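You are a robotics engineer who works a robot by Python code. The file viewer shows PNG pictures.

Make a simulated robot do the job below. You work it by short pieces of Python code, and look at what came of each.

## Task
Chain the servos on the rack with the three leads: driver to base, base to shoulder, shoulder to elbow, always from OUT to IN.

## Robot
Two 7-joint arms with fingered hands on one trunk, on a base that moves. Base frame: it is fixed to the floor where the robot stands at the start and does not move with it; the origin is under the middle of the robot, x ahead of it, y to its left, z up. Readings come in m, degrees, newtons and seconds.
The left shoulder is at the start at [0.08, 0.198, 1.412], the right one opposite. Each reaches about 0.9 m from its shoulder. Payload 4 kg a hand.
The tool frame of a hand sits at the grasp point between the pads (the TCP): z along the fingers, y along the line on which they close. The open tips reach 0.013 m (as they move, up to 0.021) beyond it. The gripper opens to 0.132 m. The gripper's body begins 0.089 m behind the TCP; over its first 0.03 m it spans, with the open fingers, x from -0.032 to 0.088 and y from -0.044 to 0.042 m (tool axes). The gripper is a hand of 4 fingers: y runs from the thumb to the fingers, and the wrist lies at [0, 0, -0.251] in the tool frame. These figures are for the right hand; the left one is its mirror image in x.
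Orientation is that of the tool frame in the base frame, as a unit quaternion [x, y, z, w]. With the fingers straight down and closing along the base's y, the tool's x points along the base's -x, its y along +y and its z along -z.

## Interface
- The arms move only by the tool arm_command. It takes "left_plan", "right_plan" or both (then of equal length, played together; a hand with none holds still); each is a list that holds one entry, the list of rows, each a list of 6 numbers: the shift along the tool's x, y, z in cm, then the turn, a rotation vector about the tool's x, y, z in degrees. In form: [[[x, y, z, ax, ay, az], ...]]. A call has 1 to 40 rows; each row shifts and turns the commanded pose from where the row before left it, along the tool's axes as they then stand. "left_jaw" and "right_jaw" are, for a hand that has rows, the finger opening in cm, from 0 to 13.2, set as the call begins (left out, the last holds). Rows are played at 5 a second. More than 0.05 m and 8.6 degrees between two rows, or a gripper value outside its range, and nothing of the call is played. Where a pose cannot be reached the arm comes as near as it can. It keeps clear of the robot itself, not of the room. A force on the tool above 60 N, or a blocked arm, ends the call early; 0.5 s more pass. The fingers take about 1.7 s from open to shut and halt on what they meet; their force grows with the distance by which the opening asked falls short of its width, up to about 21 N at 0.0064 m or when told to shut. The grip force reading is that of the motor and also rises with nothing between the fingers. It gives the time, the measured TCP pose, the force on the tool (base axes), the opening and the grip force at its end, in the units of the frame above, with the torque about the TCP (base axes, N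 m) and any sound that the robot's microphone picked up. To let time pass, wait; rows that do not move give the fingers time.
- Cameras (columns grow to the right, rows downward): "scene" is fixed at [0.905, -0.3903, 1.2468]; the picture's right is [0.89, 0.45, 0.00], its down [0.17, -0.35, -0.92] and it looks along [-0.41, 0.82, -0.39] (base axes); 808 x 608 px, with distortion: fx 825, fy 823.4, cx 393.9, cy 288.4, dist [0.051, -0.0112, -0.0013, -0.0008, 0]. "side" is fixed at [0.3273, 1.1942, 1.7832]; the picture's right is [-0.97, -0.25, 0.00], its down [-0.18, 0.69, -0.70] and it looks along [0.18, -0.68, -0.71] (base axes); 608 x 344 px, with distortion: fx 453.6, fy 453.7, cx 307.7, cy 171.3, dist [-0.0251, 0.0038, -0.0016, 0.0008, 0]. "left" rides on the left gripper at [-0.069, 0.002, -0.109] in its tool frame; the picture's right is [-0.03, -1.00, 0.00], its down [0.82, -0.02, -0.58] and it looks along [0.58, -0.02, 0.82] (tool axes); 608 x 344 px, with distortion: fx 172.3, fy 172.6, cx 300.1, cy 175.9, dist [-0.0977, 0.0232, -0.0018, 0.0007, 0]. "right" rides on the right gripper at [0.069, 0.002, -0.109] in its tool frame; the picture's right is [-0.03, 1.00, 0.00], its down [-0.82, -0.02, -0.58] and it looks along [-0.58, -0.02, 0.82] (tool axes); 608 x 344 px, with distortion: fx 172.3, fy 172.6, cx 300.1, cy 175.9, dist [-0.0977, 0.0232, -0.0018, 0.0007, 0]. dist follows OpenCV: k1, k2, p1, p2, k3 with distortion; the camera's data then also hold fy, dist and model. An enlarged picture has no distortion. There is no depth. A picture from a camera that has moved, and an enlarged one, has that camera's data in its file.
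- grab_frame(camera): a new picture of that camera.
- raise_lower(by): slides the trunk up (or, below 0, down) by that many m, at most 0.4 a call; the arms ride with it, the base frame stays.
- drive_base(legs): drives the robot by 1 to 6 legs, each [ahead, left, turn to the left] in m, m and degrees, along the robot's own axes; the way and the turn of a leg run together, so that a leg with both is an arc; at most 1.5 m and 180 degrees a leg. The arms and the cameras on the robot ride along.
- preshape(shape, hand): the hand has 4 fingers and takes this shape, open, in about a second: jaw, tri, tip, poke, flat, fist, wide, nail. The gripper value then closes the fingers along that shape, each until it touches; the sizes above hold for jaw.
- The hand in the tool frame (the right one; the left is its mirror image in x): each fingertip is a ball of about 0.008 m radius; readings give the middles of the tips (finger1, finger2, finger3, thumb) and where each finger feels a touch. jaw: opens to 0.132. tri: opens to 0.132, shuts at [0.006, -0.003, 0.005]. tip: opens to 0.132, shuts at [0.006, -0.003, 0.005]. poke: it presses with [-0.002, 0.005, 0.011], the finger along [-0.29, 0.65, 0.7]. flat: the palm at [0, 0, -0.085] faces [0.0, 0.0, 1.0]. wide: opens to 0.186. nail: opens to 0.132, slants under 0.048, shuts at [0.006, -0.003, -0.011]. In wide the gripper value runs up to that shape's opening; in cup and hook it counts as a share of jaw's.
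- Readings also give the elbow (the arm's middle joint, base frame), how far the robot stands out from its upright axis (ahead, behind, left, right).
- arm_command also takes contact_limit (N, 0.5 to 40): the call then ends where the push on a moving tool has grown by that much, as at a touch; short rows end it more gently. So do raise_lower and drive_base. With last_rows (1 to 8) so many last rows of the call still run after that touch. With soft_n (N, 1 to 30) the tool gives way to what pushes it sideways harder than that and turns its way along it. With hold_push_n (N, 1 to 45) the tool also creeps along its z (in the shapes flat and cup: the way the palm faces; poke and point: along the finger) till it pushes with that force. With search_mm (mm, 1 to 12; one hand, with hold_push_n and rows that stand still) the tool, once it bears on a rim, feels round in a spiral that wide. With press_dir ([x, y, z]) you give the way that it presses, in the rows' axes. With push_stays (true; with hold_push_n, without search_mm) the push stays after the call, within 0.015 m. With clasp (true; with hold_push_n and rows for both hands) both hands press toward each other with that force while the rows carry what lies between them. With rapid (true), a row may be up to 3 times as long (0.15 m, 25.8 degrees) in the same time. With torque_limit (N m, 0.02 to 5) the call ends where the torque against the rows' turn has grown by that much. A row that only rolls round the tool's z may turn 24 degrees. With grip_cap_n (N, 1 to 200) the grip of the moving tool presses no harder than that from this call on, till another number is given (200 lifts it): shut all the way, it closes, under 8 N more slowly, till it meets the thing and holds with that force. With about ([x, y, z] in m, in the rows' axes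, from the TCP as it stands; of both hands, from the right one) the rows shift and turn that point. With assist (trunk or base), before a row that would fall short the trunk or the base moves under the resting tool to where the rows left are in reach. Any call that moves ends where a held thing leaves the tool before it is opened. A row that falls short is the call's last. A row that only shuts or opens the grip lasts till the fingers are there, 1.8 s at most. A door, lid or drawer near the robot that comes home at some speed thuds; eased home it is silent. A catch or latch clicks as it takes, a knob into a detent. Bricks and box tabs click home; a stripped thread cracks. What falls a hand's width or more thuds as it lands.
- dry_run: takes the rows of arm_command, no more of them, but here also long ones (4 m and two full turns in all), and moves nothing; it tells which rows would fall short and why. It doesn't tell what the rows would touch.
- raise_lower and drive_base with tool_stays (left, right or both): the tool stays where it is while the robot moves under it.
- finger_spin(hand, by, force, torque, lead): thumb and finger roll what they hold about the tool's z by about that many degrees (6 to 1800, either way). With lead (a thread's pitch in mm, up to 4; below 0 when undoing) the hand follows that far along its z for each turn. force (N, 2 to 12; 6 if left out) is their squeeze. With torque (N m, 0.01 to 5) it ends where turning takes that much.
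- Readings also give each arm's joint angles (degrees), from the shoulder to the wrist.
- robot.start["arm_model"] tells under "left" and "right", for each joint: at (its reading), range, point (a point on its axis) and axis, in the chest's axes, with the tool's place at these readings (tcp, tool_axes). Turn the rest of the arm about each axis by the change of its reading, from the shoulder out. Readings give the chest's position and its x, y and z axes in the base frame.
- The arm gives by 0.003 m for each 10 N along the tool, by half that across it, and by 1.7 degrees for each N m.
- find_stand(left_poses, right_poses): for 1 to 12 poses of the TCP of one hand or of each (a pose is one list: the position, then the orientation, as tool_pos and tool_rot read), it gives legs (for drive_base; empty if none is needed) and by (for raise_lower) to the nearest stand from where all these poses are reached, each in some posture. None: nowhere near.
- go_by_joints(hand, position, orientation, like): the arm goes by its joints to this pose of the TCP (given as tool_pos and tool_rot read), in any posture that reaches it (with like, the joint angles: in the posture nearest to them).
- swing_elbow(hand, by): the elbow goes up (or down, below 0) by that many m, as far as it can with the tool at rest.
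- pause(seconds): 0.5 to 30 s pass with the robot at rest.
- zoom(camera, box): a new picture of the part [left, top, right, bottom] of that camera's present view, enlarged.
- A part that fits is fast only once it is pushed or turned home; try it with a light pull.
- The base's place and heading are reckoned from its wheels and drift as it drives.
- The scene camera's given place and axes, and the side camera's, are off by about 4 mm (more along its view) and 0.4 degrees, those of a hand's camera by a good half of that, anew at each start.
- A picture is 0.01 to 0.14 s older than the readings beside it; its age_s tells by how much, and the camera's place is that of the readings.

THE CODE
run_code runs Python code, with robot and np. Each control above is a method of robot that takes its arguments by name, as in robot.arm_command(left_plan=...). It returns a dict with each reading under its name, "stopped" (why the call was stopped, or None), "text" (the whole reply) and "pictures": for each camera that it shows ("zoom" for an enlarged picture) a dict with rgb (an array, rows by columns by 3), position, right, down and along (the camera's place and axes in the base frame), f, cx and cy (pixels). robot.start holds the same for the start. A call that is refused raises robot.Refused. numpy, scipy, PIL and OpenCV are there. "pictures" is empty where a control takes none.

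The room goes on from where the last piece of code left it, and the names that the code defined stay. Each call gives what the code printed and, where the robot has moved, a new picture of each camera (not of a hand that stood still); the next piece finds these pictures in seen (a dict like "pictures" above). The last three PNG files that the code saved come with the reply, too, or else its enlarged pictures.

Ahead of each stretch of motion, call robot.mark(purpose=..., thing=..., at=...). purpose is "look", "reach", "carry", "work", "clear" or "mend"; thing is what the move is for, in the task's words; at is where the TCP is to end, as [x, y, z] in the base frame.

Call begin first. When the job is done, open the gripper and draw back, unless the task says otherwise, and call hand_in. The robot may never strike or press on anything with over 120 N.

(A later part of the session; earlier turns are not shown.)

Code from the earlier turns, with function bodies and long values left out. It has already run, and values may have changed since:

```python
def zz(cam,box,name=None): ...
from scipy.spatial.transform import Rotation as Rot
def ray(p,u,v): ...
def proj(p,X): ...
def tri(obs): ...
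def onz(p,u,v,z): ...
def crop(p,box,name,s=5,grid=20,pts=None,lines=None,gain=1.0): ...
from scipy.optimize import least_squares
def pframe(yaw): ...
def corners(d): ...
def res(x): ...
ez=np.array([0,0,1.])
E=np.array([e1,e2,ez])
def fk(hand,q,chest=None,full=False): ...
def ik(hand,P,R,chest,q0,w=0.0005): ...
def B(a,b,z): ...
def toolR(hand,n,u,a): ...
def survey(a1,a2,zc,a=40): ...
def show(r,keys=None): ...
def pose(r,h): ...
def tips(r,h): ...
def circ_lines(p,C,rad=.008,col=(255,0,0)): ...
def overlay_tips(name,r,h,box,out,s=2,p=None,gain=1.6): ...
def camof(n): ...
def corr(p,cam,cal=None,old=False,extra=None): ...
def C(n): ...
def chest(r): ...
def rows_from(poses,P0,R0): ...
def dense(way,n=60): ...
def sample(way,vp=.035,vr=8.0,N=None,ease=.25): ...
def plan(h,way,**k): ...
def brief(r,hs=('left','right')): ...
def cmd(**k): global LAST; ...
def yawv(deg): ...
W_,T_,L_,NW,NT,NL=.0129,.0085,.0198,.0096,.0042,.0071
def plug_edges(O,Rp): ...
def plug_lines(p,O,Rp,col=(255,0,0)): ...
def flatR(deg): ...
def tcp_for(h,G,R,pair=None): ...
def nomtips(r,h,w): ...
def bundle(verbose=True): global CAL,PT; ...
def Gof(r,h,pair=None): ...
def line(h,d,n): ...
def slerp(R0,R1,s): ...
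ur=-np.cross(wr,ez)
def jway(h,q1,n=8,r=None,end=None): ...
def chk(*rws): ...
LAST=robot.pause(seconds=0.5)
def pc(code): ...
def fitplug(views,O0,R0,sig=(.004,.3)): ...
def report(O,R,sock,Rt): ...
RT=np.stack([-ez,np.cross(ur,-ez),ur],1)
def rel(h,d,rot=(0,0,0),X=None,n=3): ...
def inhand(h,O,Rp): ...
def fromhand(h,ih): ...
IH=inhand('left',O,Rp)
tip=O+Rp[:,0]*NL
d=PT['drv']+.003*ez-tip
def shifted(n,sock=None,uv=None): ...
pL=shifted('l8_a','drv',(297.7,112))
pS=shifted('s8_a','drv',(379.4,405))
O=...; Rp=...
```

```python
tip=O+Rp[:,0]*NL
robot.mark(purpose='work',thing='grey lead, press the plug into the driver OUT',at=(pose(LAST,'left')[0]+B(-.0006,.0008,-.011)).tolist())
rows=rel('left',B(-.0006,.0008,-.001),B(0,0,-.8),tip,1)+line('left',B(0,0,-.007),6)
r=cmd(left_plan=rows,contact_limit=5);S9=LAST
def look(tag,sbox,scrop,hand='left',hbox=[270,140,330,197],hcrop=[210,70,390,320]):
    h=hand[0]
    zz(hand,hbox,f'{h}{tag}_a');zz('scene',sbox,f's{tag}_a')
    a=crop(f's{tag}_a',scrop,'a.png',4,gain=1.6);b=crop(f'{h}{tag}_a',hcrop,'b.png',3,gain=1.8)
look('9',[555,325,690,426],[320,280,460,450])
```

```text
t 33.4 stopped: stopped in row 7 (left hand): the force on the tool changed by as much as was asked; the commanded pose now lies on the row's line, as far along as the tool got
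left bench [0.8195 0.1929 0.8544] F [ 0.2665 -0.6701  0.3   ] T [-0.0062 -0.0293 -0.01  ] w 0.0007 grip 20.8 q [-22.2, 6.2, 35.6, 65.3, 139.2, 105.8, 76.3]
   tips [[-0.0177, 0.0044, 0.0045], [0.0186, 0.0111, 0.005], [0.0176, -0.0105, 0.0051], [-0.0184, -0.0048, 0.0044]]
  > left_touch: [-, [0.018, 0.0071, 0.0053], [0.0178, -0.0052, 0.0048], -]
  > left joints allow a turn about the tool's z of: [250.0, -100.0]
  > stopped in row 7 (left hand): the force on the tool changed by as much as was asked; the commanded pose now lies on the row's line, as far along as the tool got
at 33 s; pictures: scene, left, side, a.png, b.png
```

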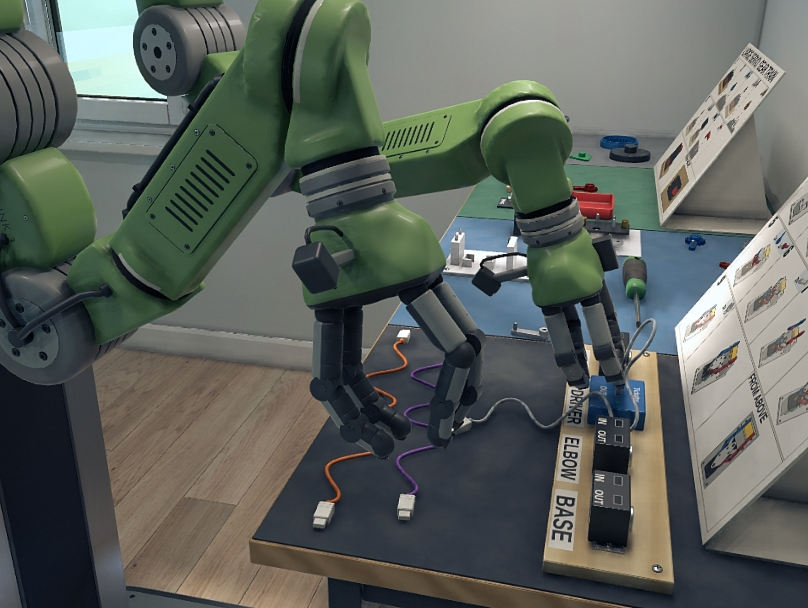

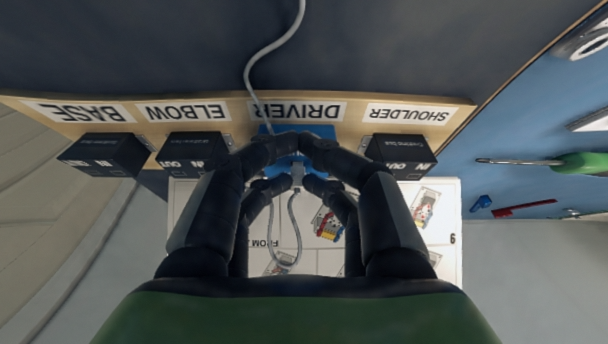

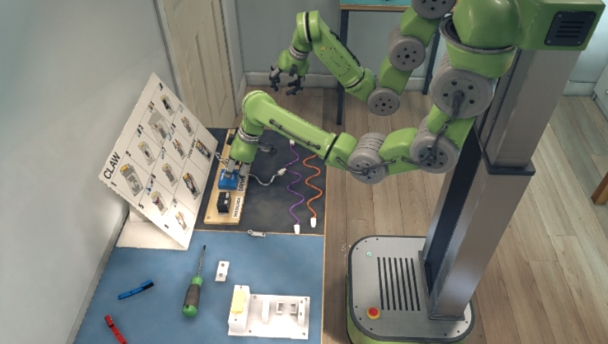

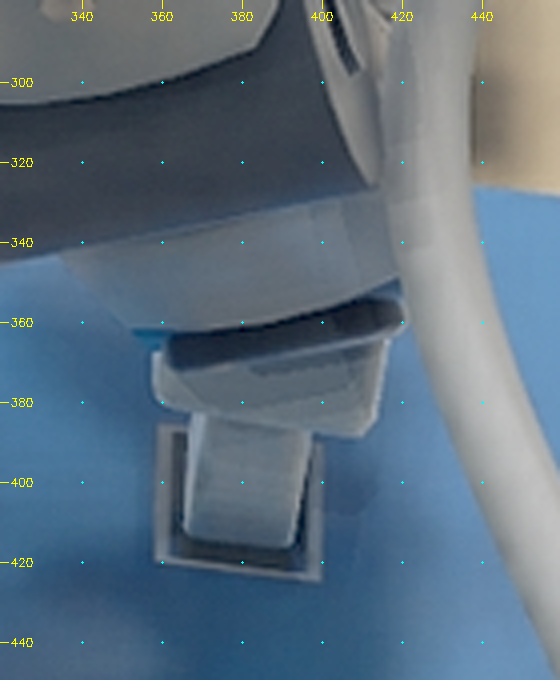

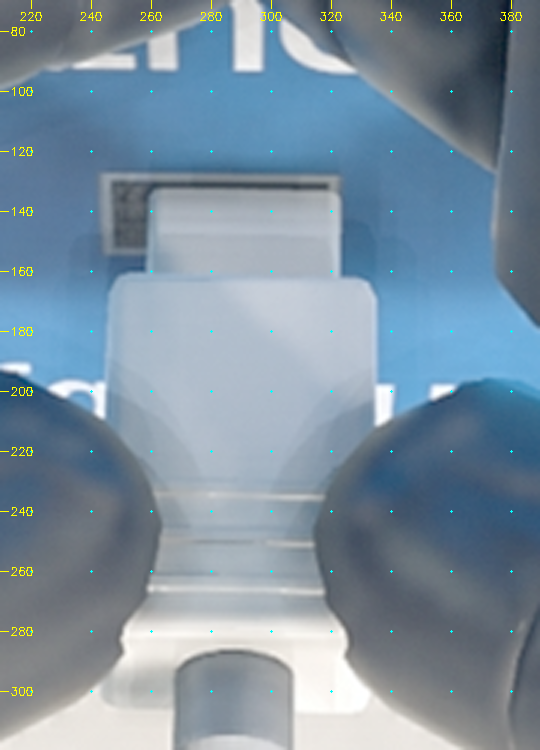

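```python
def down(h): return [float(v) for v in pose(LAST,h)[1].T@(-ez)]
r=cmd(left_plan=line('left',B(0,-.0012,0),4)+[[0]*6]*3,hold_push_n=2.5,press_dir=down('left'));S10=LAST
look('10',[555,325,690,426],[320,280,460,450])
```

```text
t 35.0 stopped: None
left bench [0.8179 0.1918 0.8533] F [1.0405 0.0855 2.8   ] T [ 0.0462 -0.0712  0.02  ] w 0.0007 grip 21.4 q [-22.4, 6.3, 35.4, 65.2, 139.1, 105.5, 76.6]
   tips [[-0.0177, 0.0044, 0.0045], [0.018, 0.0109, 0.0046], [0.0176, -0.0105, 0.0051], [-0.0184, -0.0048, 0.0044]]
  > left_mean force: [-0.13, 0.75, 2.85]
  > left_touch: [-, [0.0178, 0.0066, 0.0049], [0.0176, -0.0061, 0.005], -]
  > right_mean force: [-0.13, 0.01, 0.24]
  > left joints allow a turn about the tool's z of: [250.0, -100.0]
at 35 s; pictures: scene, side, a.png, b.png
```

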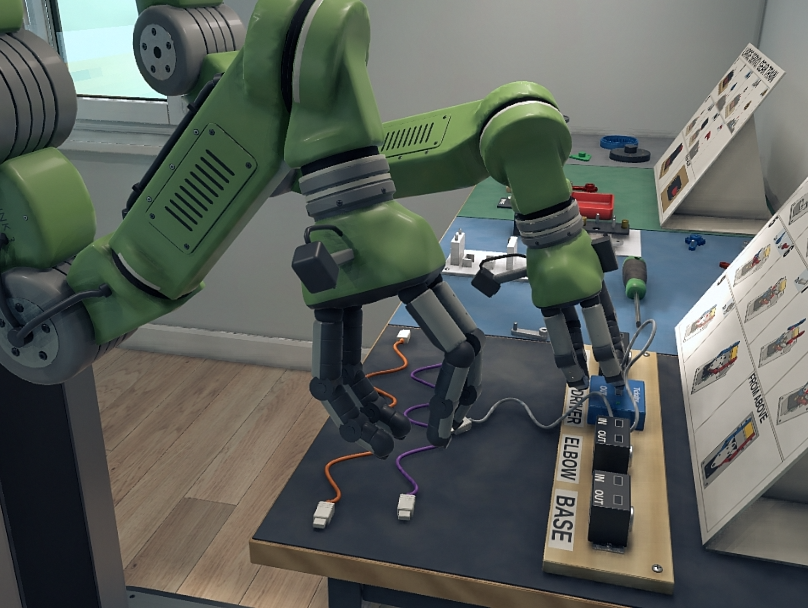

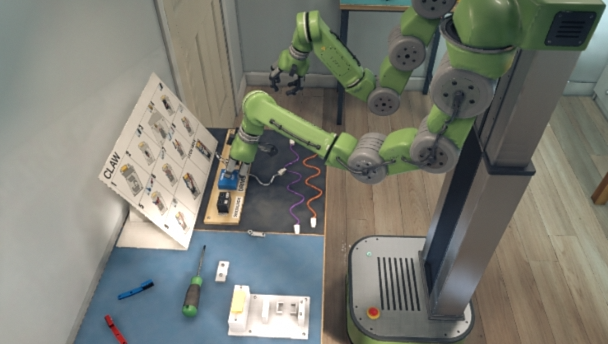

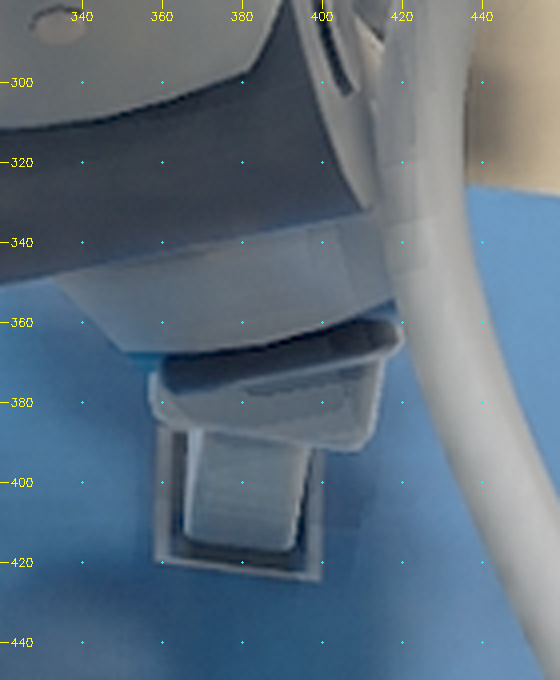

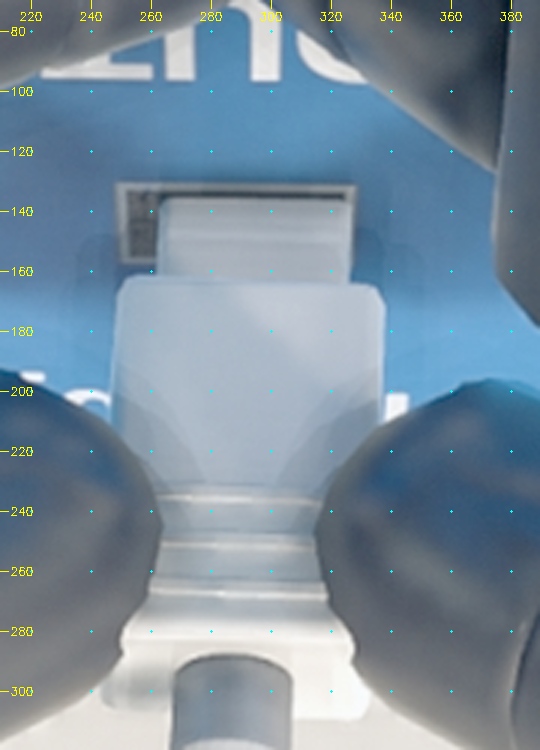

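```python
r=cmd(left_plan=line('left',B(0,0,.0006),1)+line('left',B(0,-.001,0),3)+[[0]*6]*4,hold_push_n=1,press_dir=down('left'));S11=LAST
look('11',[555,325,690,426],[320,280,460,450])
```

```text
t 36.8 stopped: None
left bench [0.8199 0.1913 0.8532] F [-1.1346  1.8769  1.5   ] T [0.0747 0.0148 0.05  ] w 0.0007 grip 20.7 q [-22.4, 6.6, 35.4, 64.9, 139.1, 105.6, 76.6]
   tips [[-0.0177, 0.0044, 0.0045], [0.018, 0.0109, 0.0046], [0.0176, -0.0105, 0.0051], [-0.0184, -0.0048, 0.0044]]
  > left_mean force: [-0.17, 1.41, 0.77]
  > left_touch: [-, [0.0179, 0.0073, 0.005], [0.0182, -0.0059, 0.0049], -]
  > right_mean force: [0.08, -0.05, -0.18]
  > left joints allow a turn about the tool's z of: [250.0, -100.0]
at 37 s; pictures: scene, side, a.png, b.png
```

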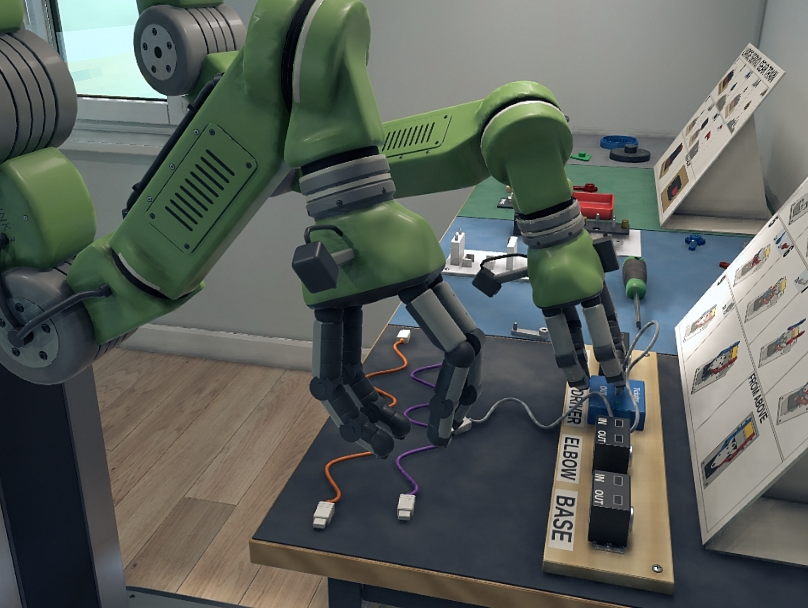

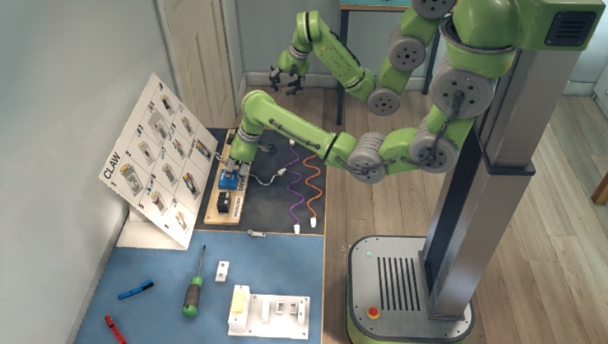

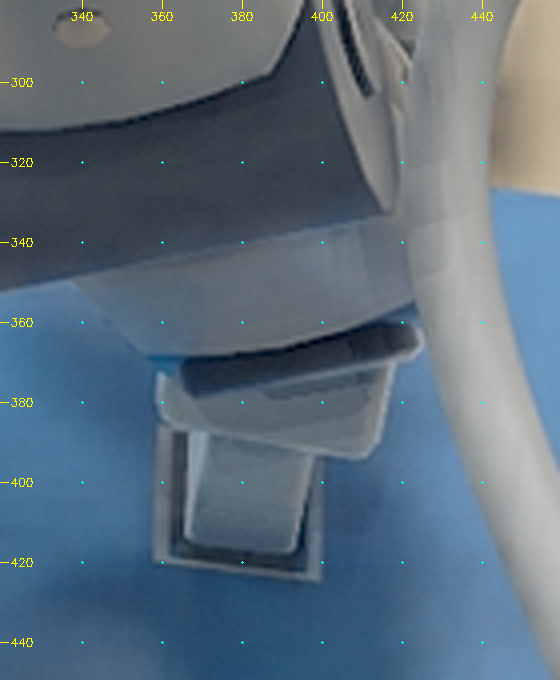

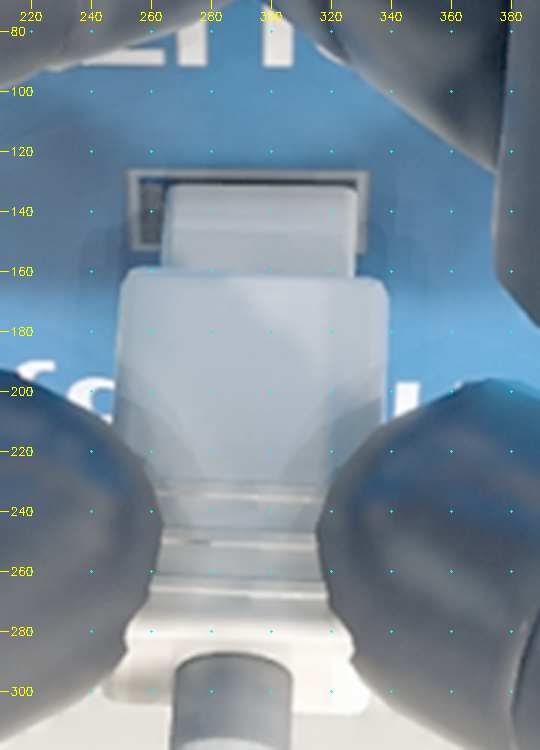

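```python
r=cmd(left_plan=line('left',B(0,-.0005,0),3)+[[0]*6]*5,hold_push_n=3,press_dir=down('left'));S12=LAST
look('12',[555,325,690,426],[320,280,460,450])
```

```text
t 38.7 stopped: None
left bench [0.8185 0.1909 0.8537] F [-0.3728  1.6128  4.    ] T [ 0.0127 -0.0845  0.03  ] w 0.0007 grip 20.3 q [-22.6, 6.6, 35.2, 64.9, 139.1, 105.4, 76.9]
   tips [[-0.0177, 0.0044, 0.0045], [0.018, 0.0109, 0.0046], [0.0176, -0.0105, 0.0051], [-0.0184, -0.0048, 0.0044]]
  > left_mean force: [-0.69, 1.88, 2.84]
  > left_touch: [-, [0.0178, 0.007, 0.0047], [0.0187, -0.0057, 0.0064], -]
  > right_mean force: [0.11, -0.05, -0.07]
  > left joints allow a turn about the tool's z of: [250.0, -90.0]
at 39 s; pictures: scene, side, a.png, b.png
```

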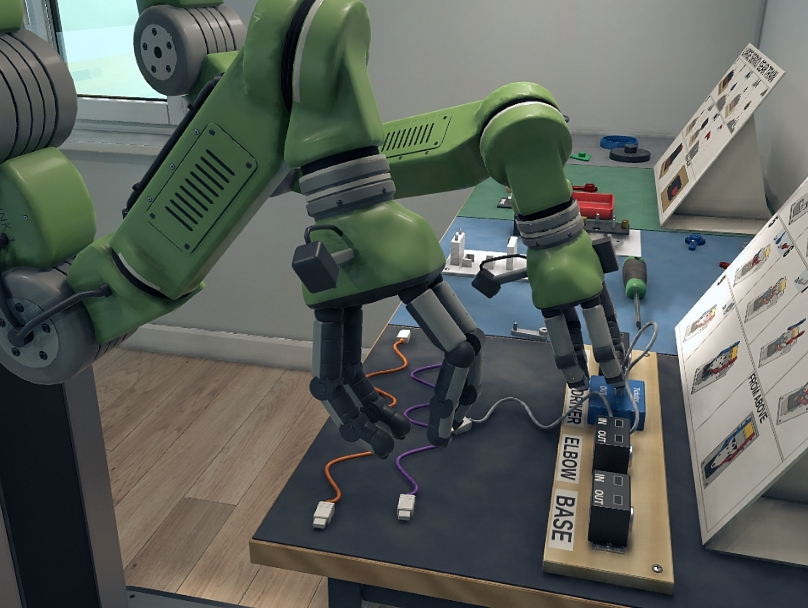

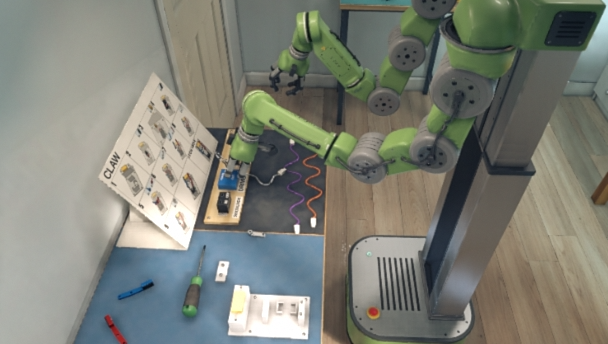

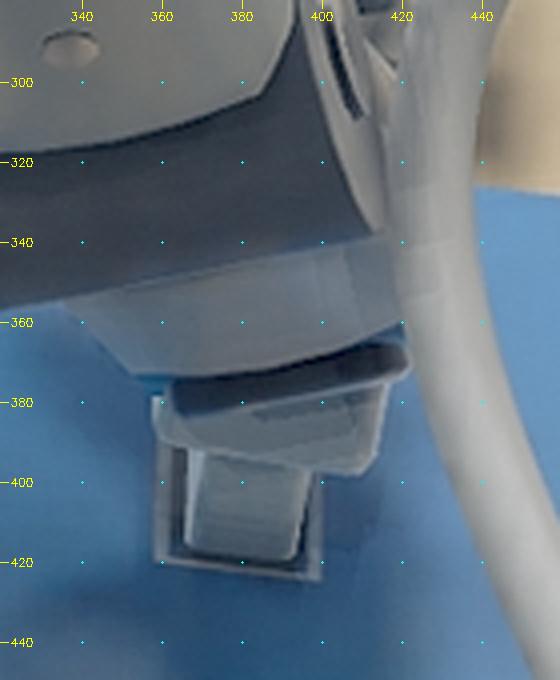

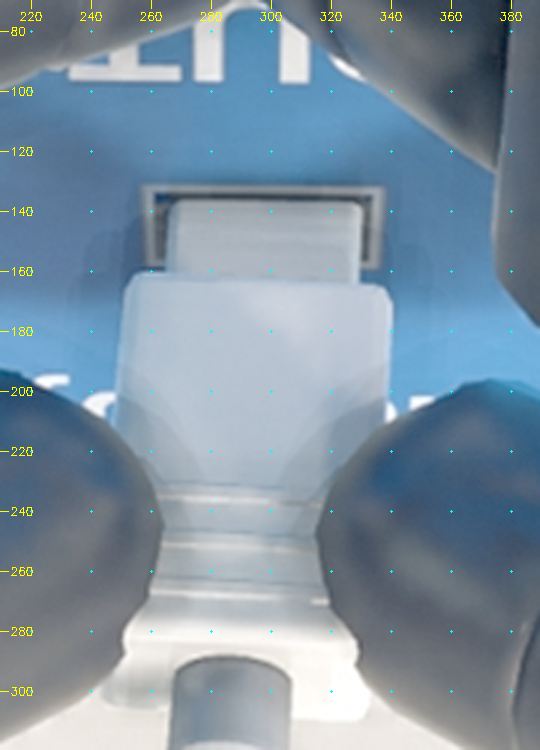

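```python
r=cmd(left_plan=line('left',B(0,.0008,0),2)+[[0]*6]*6,hold_push_n=8,press_dir=down('left'));S13=LAST
look('13',[555,325,690,426],[280,280,460,450])
```

```text
t 40.5 stopped: None
left bench [0.8202 0.1906 0.8503] F [-0.9512  0.8156  6.7   ] T [ 0.0121 -0.1355  0.03  ] w 0.0004 grip 21.4 q [-22.5, 6.5, 34.9, 65.1, 139.6, 104.5, 77.3]
   tips [[-0.0177, 0.0044, 0.0045], [0.018, 0.0109, 0.0046], [0.0176, -0.0105, 0.0051], [-0.0184, -0.0048, 0.0044]]
  > left_mean force: [-0.55, 1.02, 6.79]
  > left_touch: [-, [0.0185, 0.0069, 0.0049], [0.0176, -0.0059, 0.005], -]
  > right_mean force: [0.05, -0.19, 0.16]
  > left joints allow a turn about the tool's z of: [260.0, -90.0]
at 41 s; pictures: scene, side, a.png, b.png
```

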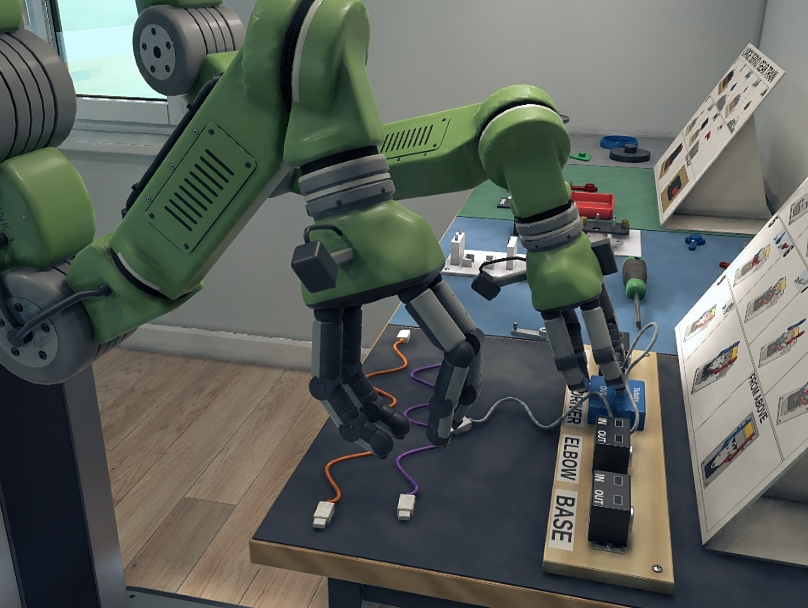

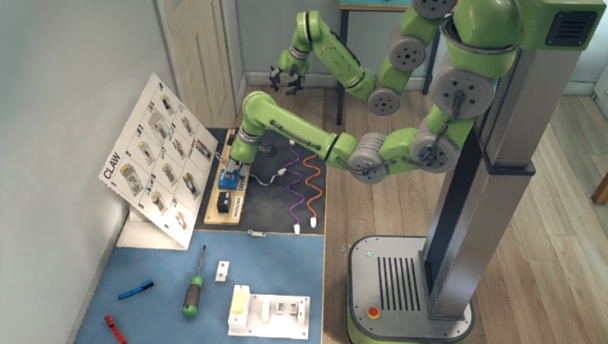

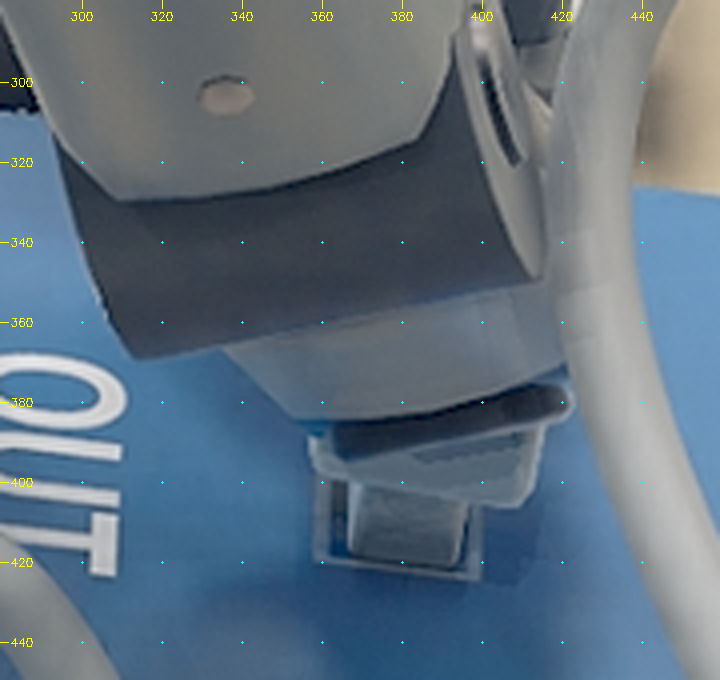

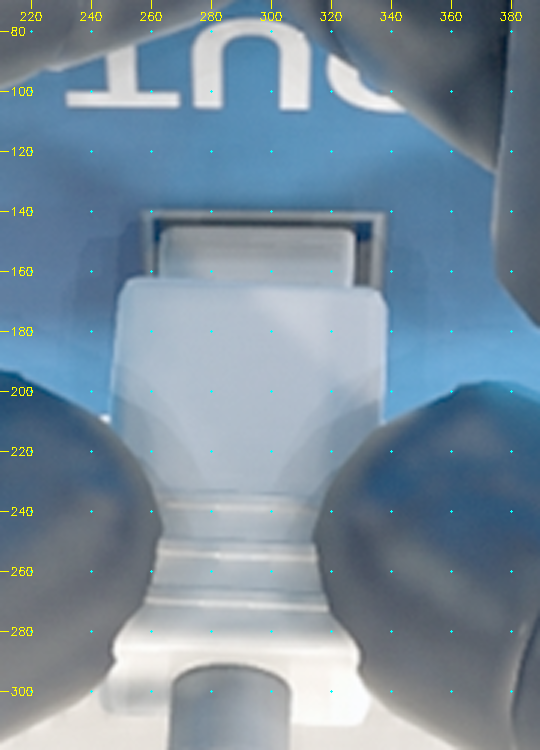

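```python
r=cmd(left_plan=line('left',B(0,.0003,0),1)+[[0]*6]*7,hold_push_n=13,press_dir=down('left'));S14=LAST
look('14',[555,325,690,426],[190,280,460,470])
```

```text
t 42.3 stopped: None
left bench [0.8193 0.1896 0.8452] F [-2.2252  2.5177 11.3   ] T [ 0.031  -0.1906  0.04  ] w 0.0005 grip 21.3 q [-22.5, 6.5, 34.1, 65.0, 140.2, 103.1, 78.1]
   tips [[-0.0177, 0.0044, 0.0045], [0.018, 0.0109, 0.0046], [0.0176, -0.0105, 0.0051], [-0.0184, -0.0048, 0.0044]]
  > left_mean force: [-1.43, 1.02, 9.89]
  > left_touch: [-, [0.0181, 0.0063, 0.0047], [0.0174, -0.0068, 0.0045], -]
  > right_mean force: [0.07, 0.07, -0.08]
  > left joints allow a turn about the tool's z of: [260.0, -90.0]
  > heard: snap
at 42 s; pictures: scene, left, side, a.png, b.png
```

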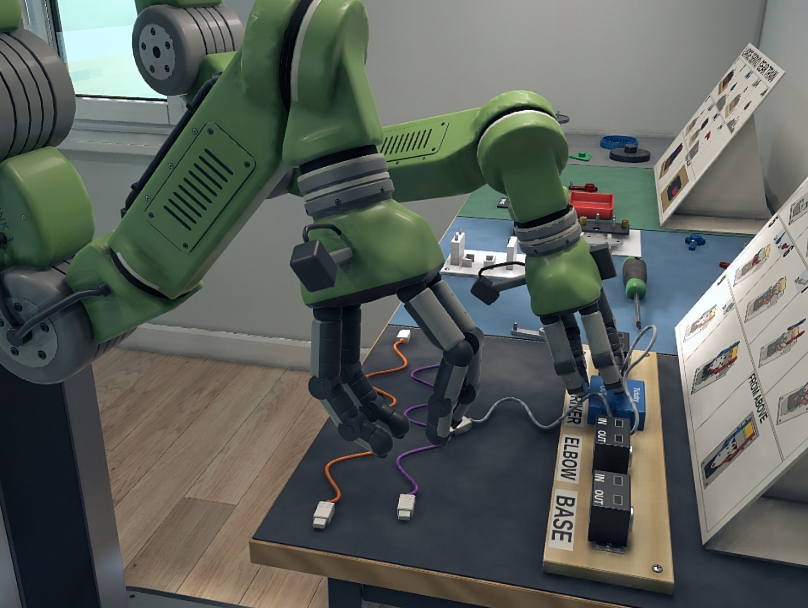

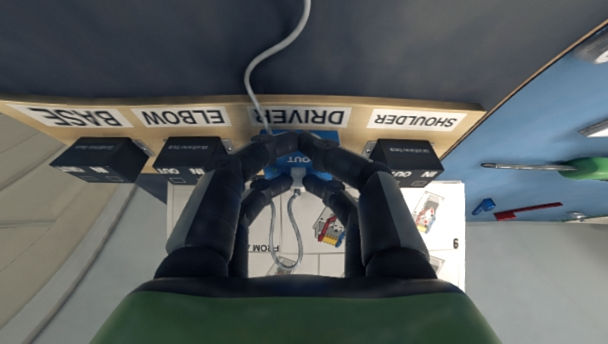

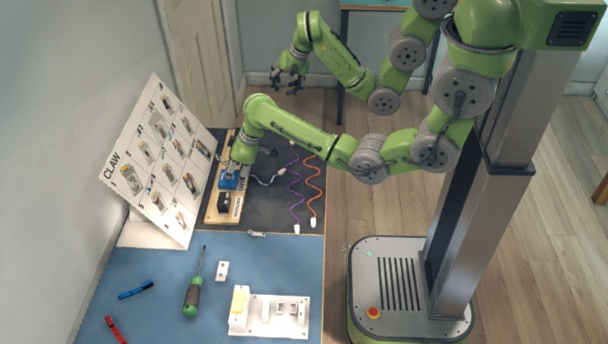

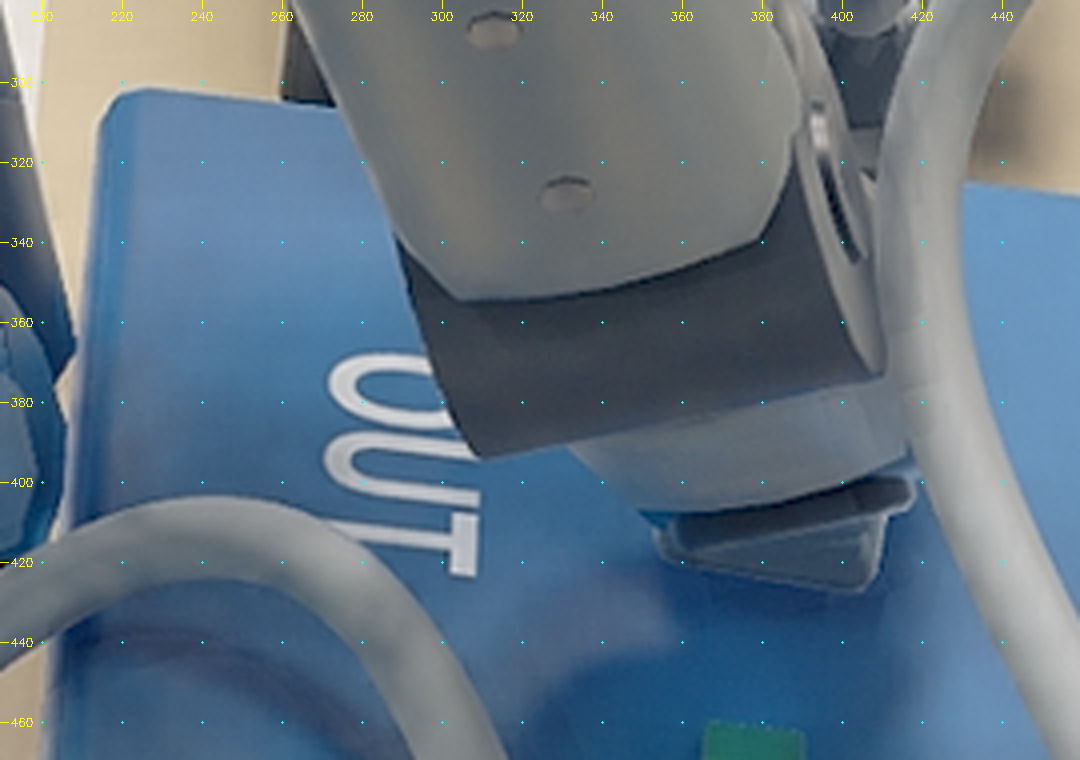

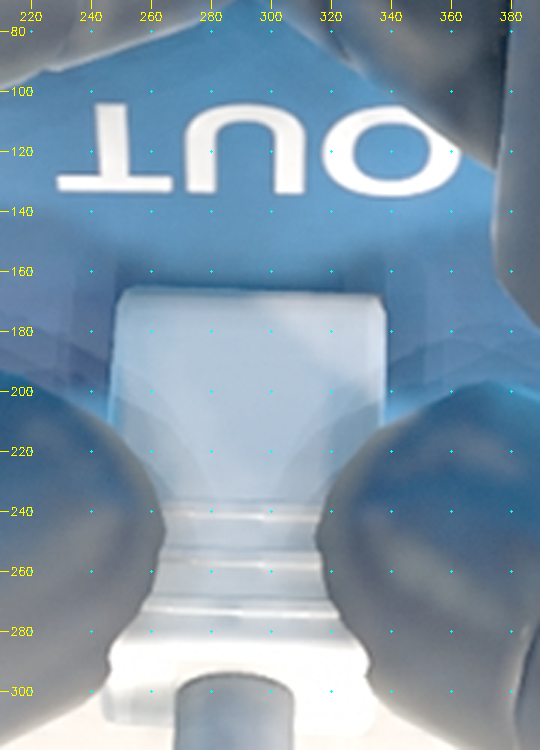

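```python
def up(h): return [-v for v in down(h)]
robot.mark(purpose='work',thing='grey lead, light pull on the plug in the driver OUT',at=pose(LAST,'left')[0].tolist())
r=cmd(left_plan=[[0]*6]*6,hold_push_n=3,press_dir=up('left'));S15=LAST
look('15',[555,325,690,426],[280,300,460,450])
```

```text
t 43.9 stopped: None
left bench [0.8197 0.1906 0.8486] F [-0.5514 -0.1895 -4.2   ] T [-0.0023  0.1334 -0.01  ] w 0.0008 grip 21.1 q [-22.4, 6.8, 34.8, 64.8, 139.5, 105.1, 76.9]
   tips [[-0.0177, 0.0044, 0.0045], [0.0184, 0.011, 0.006], [0.0176, -0.0105, 0.0051], [-0.0184, -0.0048, 0.0044]]
  > left_mean force: [-0.04, -0.16, -2.83]
  > left_touch: [-, [0.018, 0.007, 0.0043], [0.0183, -0.006, 0.0055], -]
  > right_mean force: [-0.28, -0.16, -0.09]
  > left joints allow a turn about the tool's z of: [250.0, -90.0]
at 44 s; pictures: scene, side, a.png, b.png
```

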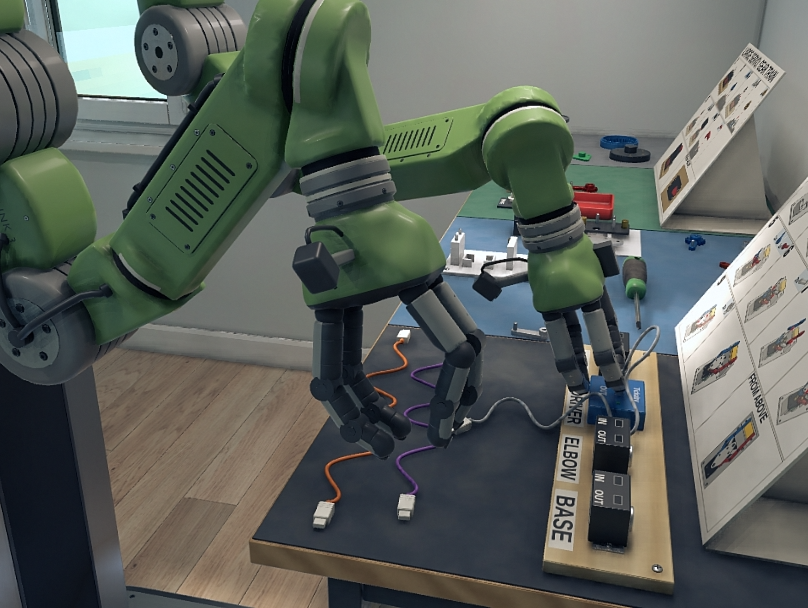

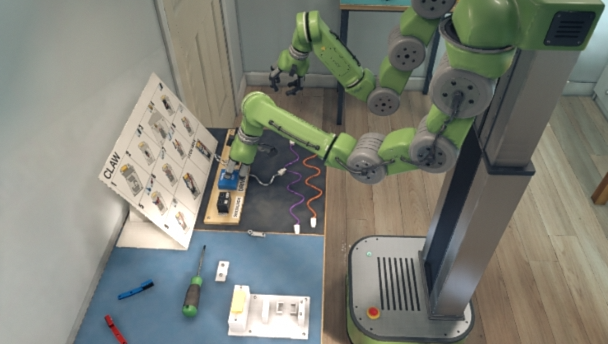

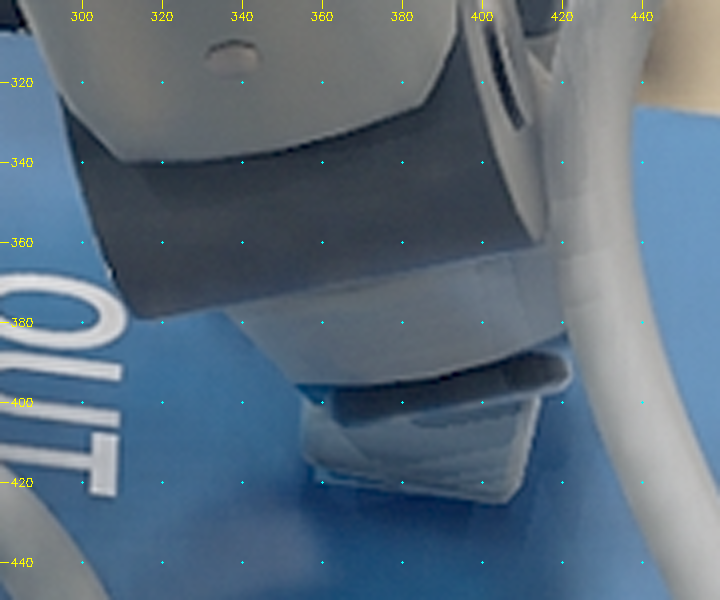

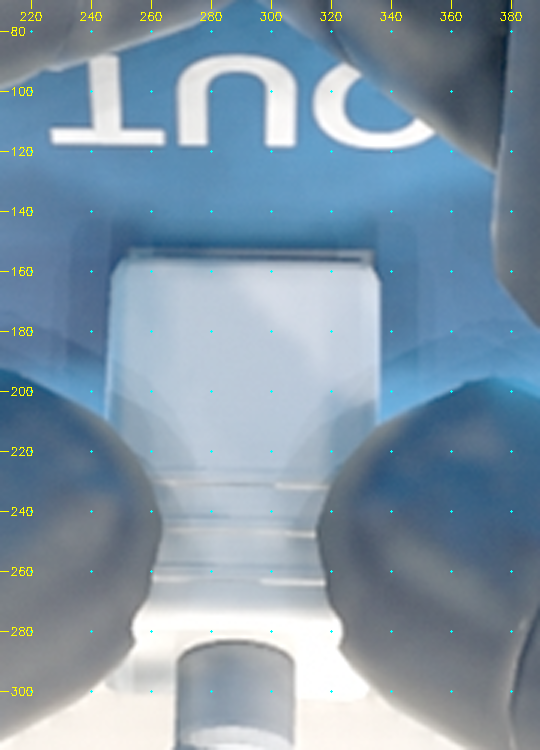

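```python
zz('side',[230,145,332,203],'d15_n');zz('scene',[420,375,555,476],'s15_n');zz('right',[285,215,385,285],'r15_n');
```

```text
at 44 s; pictures: 104_zoom.png, 105_zoom.png, 106_zoom.png
```

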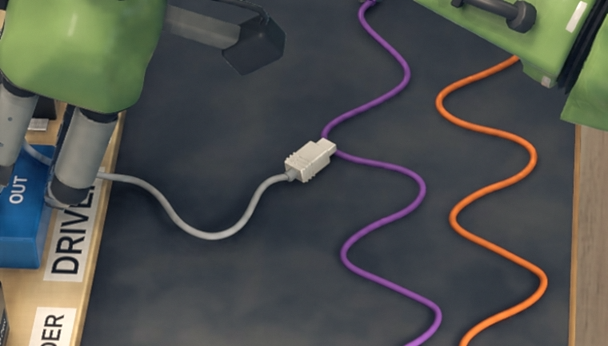

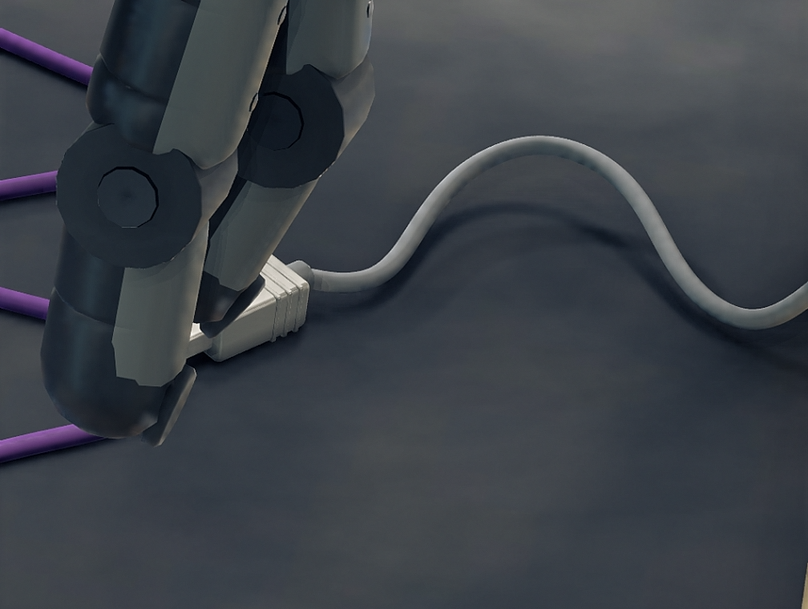

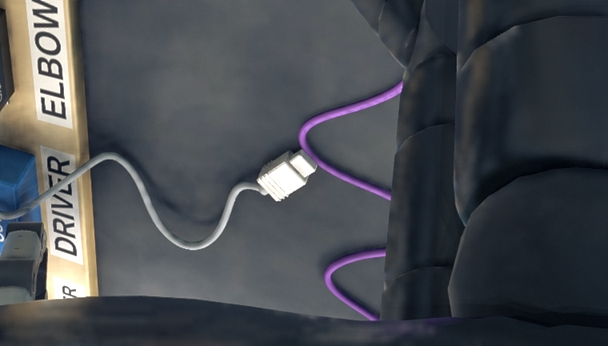

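```python
crop('d15_n',[265,120,355,200],'a.png',8,grid=10);crop('r15_n',[240,135,335,215],'b.png',8,grid=10);crop('s15_n',[170,240,330,380],'c.png',5,gain=1.3)
for n,a,b in[('d15_n',(291,167),(332,143)),('r15_n',(267,189),(312,160))]:
    A_,B_=E@onz(C(n),*a,.8095),E@onz(C(n),*b,.8075);print(A_,B_,np.degrees(np.arctan2(*(B_-A_)[[1,0]])))
```

```text
[0.697  0.1429 0.8095] [0.6779 0.1228 0.8075] -133.59442370318868
[0.6952 0.143  0.8095] [0.6769 0.1212 0.8075] -130.07515411524378
at 44 s; pictures: a.png, b.png, c.png
```

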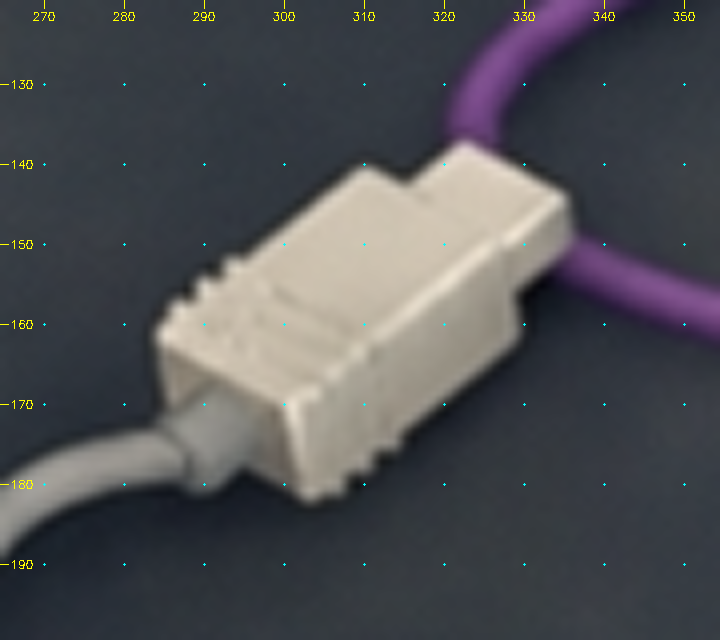

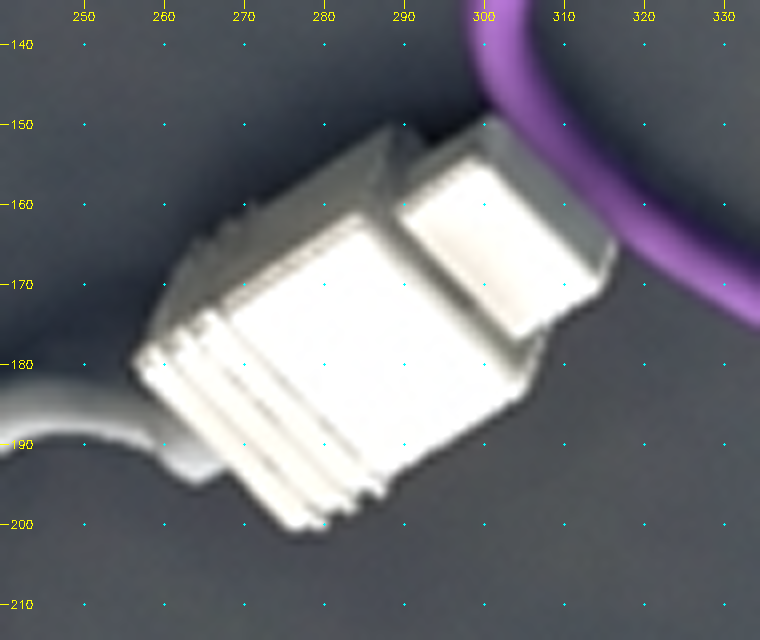

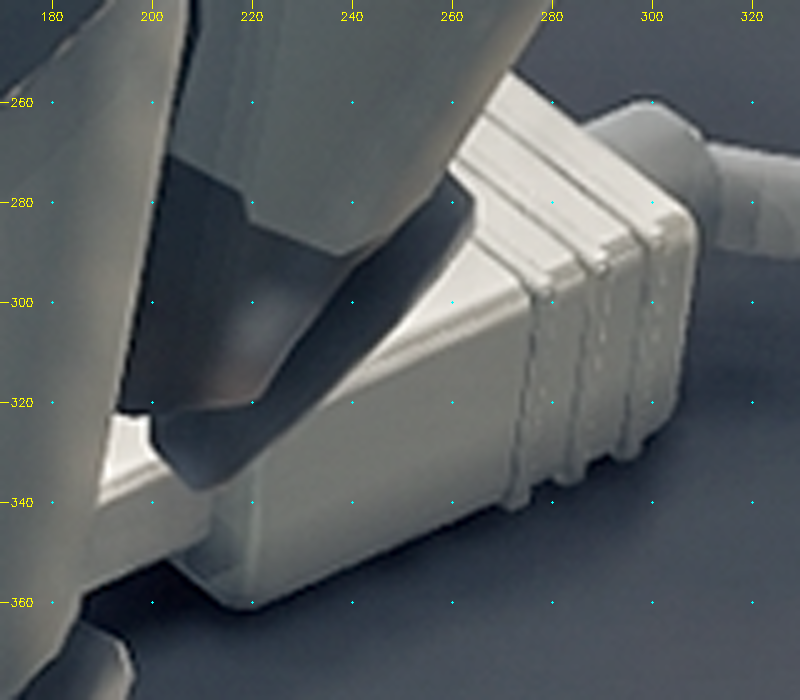

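```python
Gn=B(.6925,.139,.809)
def ikm(h,P,R,ch,seeds):
    out=[]
    for q0 in seeds:
        q,e=ik(h,P,R,ch,np.array(q0,float));out.append((round(e,3),np.round(q).astype(int).tolist()))
    return out
ch0=chest(LAST)
for a in(44,47,52):
  for off in[(0,0,0),(.05,0,0),(0,-.06,0),(.04,-.05,.05),(0,0,-.08)]:
    ch=(ch0[0]+B(*off),ch0[1])
    R=toolR('left',yawv(-132),ez,a);P=tcp_for('left',Gn,R)
    print('L',a,off,ikm('left',P,R,ch,[[-15,40,0,40,150,130,160],[-15,40,0,40,150,130,-160],[-15,40,0,40,70,-130,60]]))
  for off in[(.05,0,0),(.05,.1,0),(.05,.2,0),(.1,.1,.1)]:
    ch=(ch0[0]+B(*off),ch0[1])
    R=toolR('right',yawv(-132),ez,a);P=tcp_for('right',Gn,R)
    print('R',a,off,ikm('right',P,R,ch,[[-15,40,0,40,100,150,-70]]))
```

```text
L 44 (0, 0, 0) [(np.float64(0.0), [-12, 26, 13, 50, 164, 142, 101]), (np.float64(1.02), [-31, -36, 95, 27, 164, 78, -172]), (np.float64(0.0), [-12, 25, 16, 47, 95, -141, 31])]
L 44 (0.05, 0, 0) [(np.float64(0.0), [-13, 11, 23, 60, 161, 148, 100]), (np.float64(0.974), [-34, -51, 95, 44, 164, 78, -172]), (np.float64(0.0), [-13, 11, 23, 60, 102, -149, 42])]
L 44 (0, -0.06, 0) [(np.float64(0.0), [-5, 22, 19, 49, 154, 152, 87]), (np.float64(1.123), [-25, -49, 95, 40, 164, 74, -172]), (np.float64(0.0), [-5, 22, 18, 49, 102, -153, 35])]
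L 44 (0.04, -0.05, 0.05) [(np.float64(0.0), [-7, 15, 18, 52, 162, 141, 94]), (np.float64(1.042), [-30, -51, 95, 35, 164, 67, -172]), (np.float64(0.0), [-7, 15, 17, 52, 92, -141, 24])]
L 44 (0, 0, -0.08) [(np.float64(0.0), [-12, 18, 34, 48, 149, 164, 90]), (np.float64(1.057), [-29, -44, 95, 49, 164, 90, -172]), (np.float64(0.0), [-12, 18, 34, 48, 117, -164, 58])]
R 44 (0.05, 0, 0) [(np.float64(0.0), [-33, 30, 34, 11, 94, 164, -1])]
R 44 (0.05, 0.1, 0) [(np.float64(0.0), [-23, 10, 56, 12, 86, 164, -12])]
R 44 (0.05, 0.2, 0) [(np.float64(0.0), [-11, 0, 59, 25, 78, 164, -26])]
R 44 (0.1, 0.1, 0.1) [(np.float64(0.0), [-25, 15, 13, 49, 90, 162, -7])]
L 47 (0, 0, 0) [(np.float64(0.002), [-11, 39, -12, 62, 164, 145, 98]), (np.float64(1.052), [-31, -36, 95, 27, 164, 79, -172]), (np.float64(0.0), [-11, 27, 15, 44, 96, -141, 30])]
L 47 (0.05, 0, 0) [(np.float64(0.0), [-12, 13, 22, 57, 162, 149, 99]), (np.float64(1.006), [-34, -50, 95, 43, 164, 79, -172]), (np.float64(0.0), [-12, 12, 23, 56, 104, -148, 40])]
L 47 (0, -0.06, 0) [(np.float64(0.0), [-4, 24, 17, 45, 155, 152, 86]), (np.float64(1.153), [-25, -48, 95, 40, 164, 76, -172]), (np.float64(0.0), [-4, 25, 16, 46, 104, -153, 34])]
L 47 (0.04, -0.05, 0.05) [(np.float64(0.0), [-6, 17, 16, 48, 164, 142, 93]), (np.float64(1.077), [-30, -51, 95, 34, 164, 69, -172]), (np.float64(0.0), [-6, 18, 16, 49, 94, -142, 23])]
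L 47 (0, 0, -0.08) [(np.float64(0.0), [-11, 19, 33, 46, 151, 164, 89]), (np.float64(1.082), [-28, -43, 95, 48, 164, 91, -172]), (np.float64(0.0), [-11, 19, 33, 46, 119, -164, 58])]
R 47 (0.05, 0, 0) [(np.float64(0.0), [-33, 37, 25, 10, 94, 164, 0])]
R 47 (0.05, 0.1, 0) [(np.float64(0.0), [-23, 15, 52, 8, 86, 164, -11])]
R 47 (0.05, 0.2, 0) [(np.float64(0.0), [-12, 3, 57, 20, 77, 164, -25])]
R 47 (0.1, 0.1, 0.1) [(np.float64(0.0), [-26, 19, 10, 44, 90, 161, -6])]
L 52 (0, 0, 0) [(np.float64(0.054), [-10, 42, -12, 55, 164, 147, 95]), (np.float64(1.106), [-30, -35, 95, 26, 164, 80, -172]), (np.float64(0.0), [-9, 32, 11, 38, 99, -141, 26])]
L 52 (0.05, 0, 0) [(np.float64(0.0), [-10, 19, 13, 58, 164, 152, 95]), (np.float64(1.063), [-33, -49, 95, 43, 164, 81, -172]), (np.float64(0.0), [-10, 15, 22, 51, 108, -149, 38])]
L 52 (0, -0.06, 0) [(np.float64(0.0), [-3, 29, 13, 39, 159, 152, 84]), (np.float64(1.205), [-24, -46, 95, 38, 164, 78, -172]), (np.float64(0.0), [-3, 30, 13, 40, 106, -152, 31])]
L 52 (0.04, -0.05, 0.05) [(np.float64(0.0), [-4, 29, -2, 53, 164, 145, 88]), (np.float64(1.137), [-29, -49, 95, 34, 164, 71, -172]), (np.float64(0.0), [-4, 23, 12, 43, 97, -142, 20])]
L 52 (0, 0, -0.08) [(np.float64(0.0), [-9, 22, 30, 41, 154, 164, 87]), (np.float64(1.126), [-27, -41, 95, 47, 164, 93, -172]), (np.float64(0.0), [-9, 22, 30, 41, 123, -164, 56])]
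R 52 (0.05, 0, 0) [(np.float64(0.003), [-33, 60, -12, 19, 96, 161, 4])]
R 52 (0.05, 0.1, 0) [(np.float64(0.097), [-24, 76, -26, 2, 112, 134, 22])]
R 52 (0.05, 0.2, 0) [(np.float64(0.0), [-13, 10, 53, 12, 75, 164, -23])]
R 52 (0.1, 0.1, 0.1) [(np.float64(0.0), [-27, 29, 4, 34, 95, 156, 2])]
at 44 s; pictures: none, as the robot has not moved
```

```python
A2=49
Rg=toolR('left',yawv(-132),ez,A2);Gn=B(.6925,.139,.809)
P0,R0=pose(LAST,'left');G0=Gof(LAST,'left');zt=R0[:,2]
Gpre=Gn-.02*Rg[:,2]+.008*ez
gw=[(G0-.055*zt,0),(B(.775,.18,.925),.3),(B(.725,.165,.885),.85),(Gpre,1)]
wayL=[(tcp_for('left',g,slerp(R0,Rg,s_)),slerp(R0,Rg,s_)) for g,s_ in gw]
rowsL=[[0]*6]*2+plan('left',wayL,vp=.025)
qr=np.array(LAST['right_joint angles'])+np.array([24,0,0,0,0,-3,-10.])
wayR=jway('right',qr,3);print(E@wayR[-1][0])
rowsR=plan('right',wayR,N=8);rowsR+=[[0]*6]*(len(rowsL)-8)
chk(rowsL,rowsR)
print(robot.dry_run(left_plan=[rowsL],right_plan=[rowsR])['text'])
for dz in(0,-.03,-.05,-.07):
    ch=(chest(LAST)[0]+dz*ez,chest(LAST)[1]);print(dz,ikm('left',tcp_for('left',Gn,Rg),Rg,ch,[[-15,40,0,40,150,130,100]]),ikm('left',*wayL[-2],ch,[[-15,40,0,40,150,130,100]]))
```

```text
[ 0.6277 -0.2657  0.9554]
18 rows; max 2.37 7.58
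18 rows; max 2.88 2.59
every row is in reach
left fingertips at the last pose, as now bent (base frame): [[0.648, 0.27, 0.859], [0.664, 0.287, 0.831], [0.646, 0.298, 0.831], [0.639, 0.275, 0.859]]
right fingertips at the last pose, as now bent (base frame): [[0.649, -0.147, 0.951], [0.653, -0.113, 0.94], [0.691, -0.113, 0.952], [0.687, -0.148, 0.963]]
0 [(np.float64(0.022), [-11, 40, -12, 59, 164, 146, 97])] [(np.float64(0.0), [-10, 24, 31, 44, 142, 164, 77])]
-0.03 [(np.float64(0.0), [-10, 26, 17, 47, 162, 151, 96])] [(np.float64(0.0), [-10, 20, 47, 32, 142, 164, 77])]
-0.05 [(np.float64(0.0), [-10, 25, 19, 50, 157, 158, 92])] [(np.float64(0.0), [-10, 19, 55, 25, 142, 164, 77])]
-0.07 [(np.float64(0.0), [-10, 23, 25, 49, 152, 164, 88])] [(np.float64(0.0), [-10, 19, 62, 18, 142, 164, 77])]
at 44 s; pictures: scene, side
```

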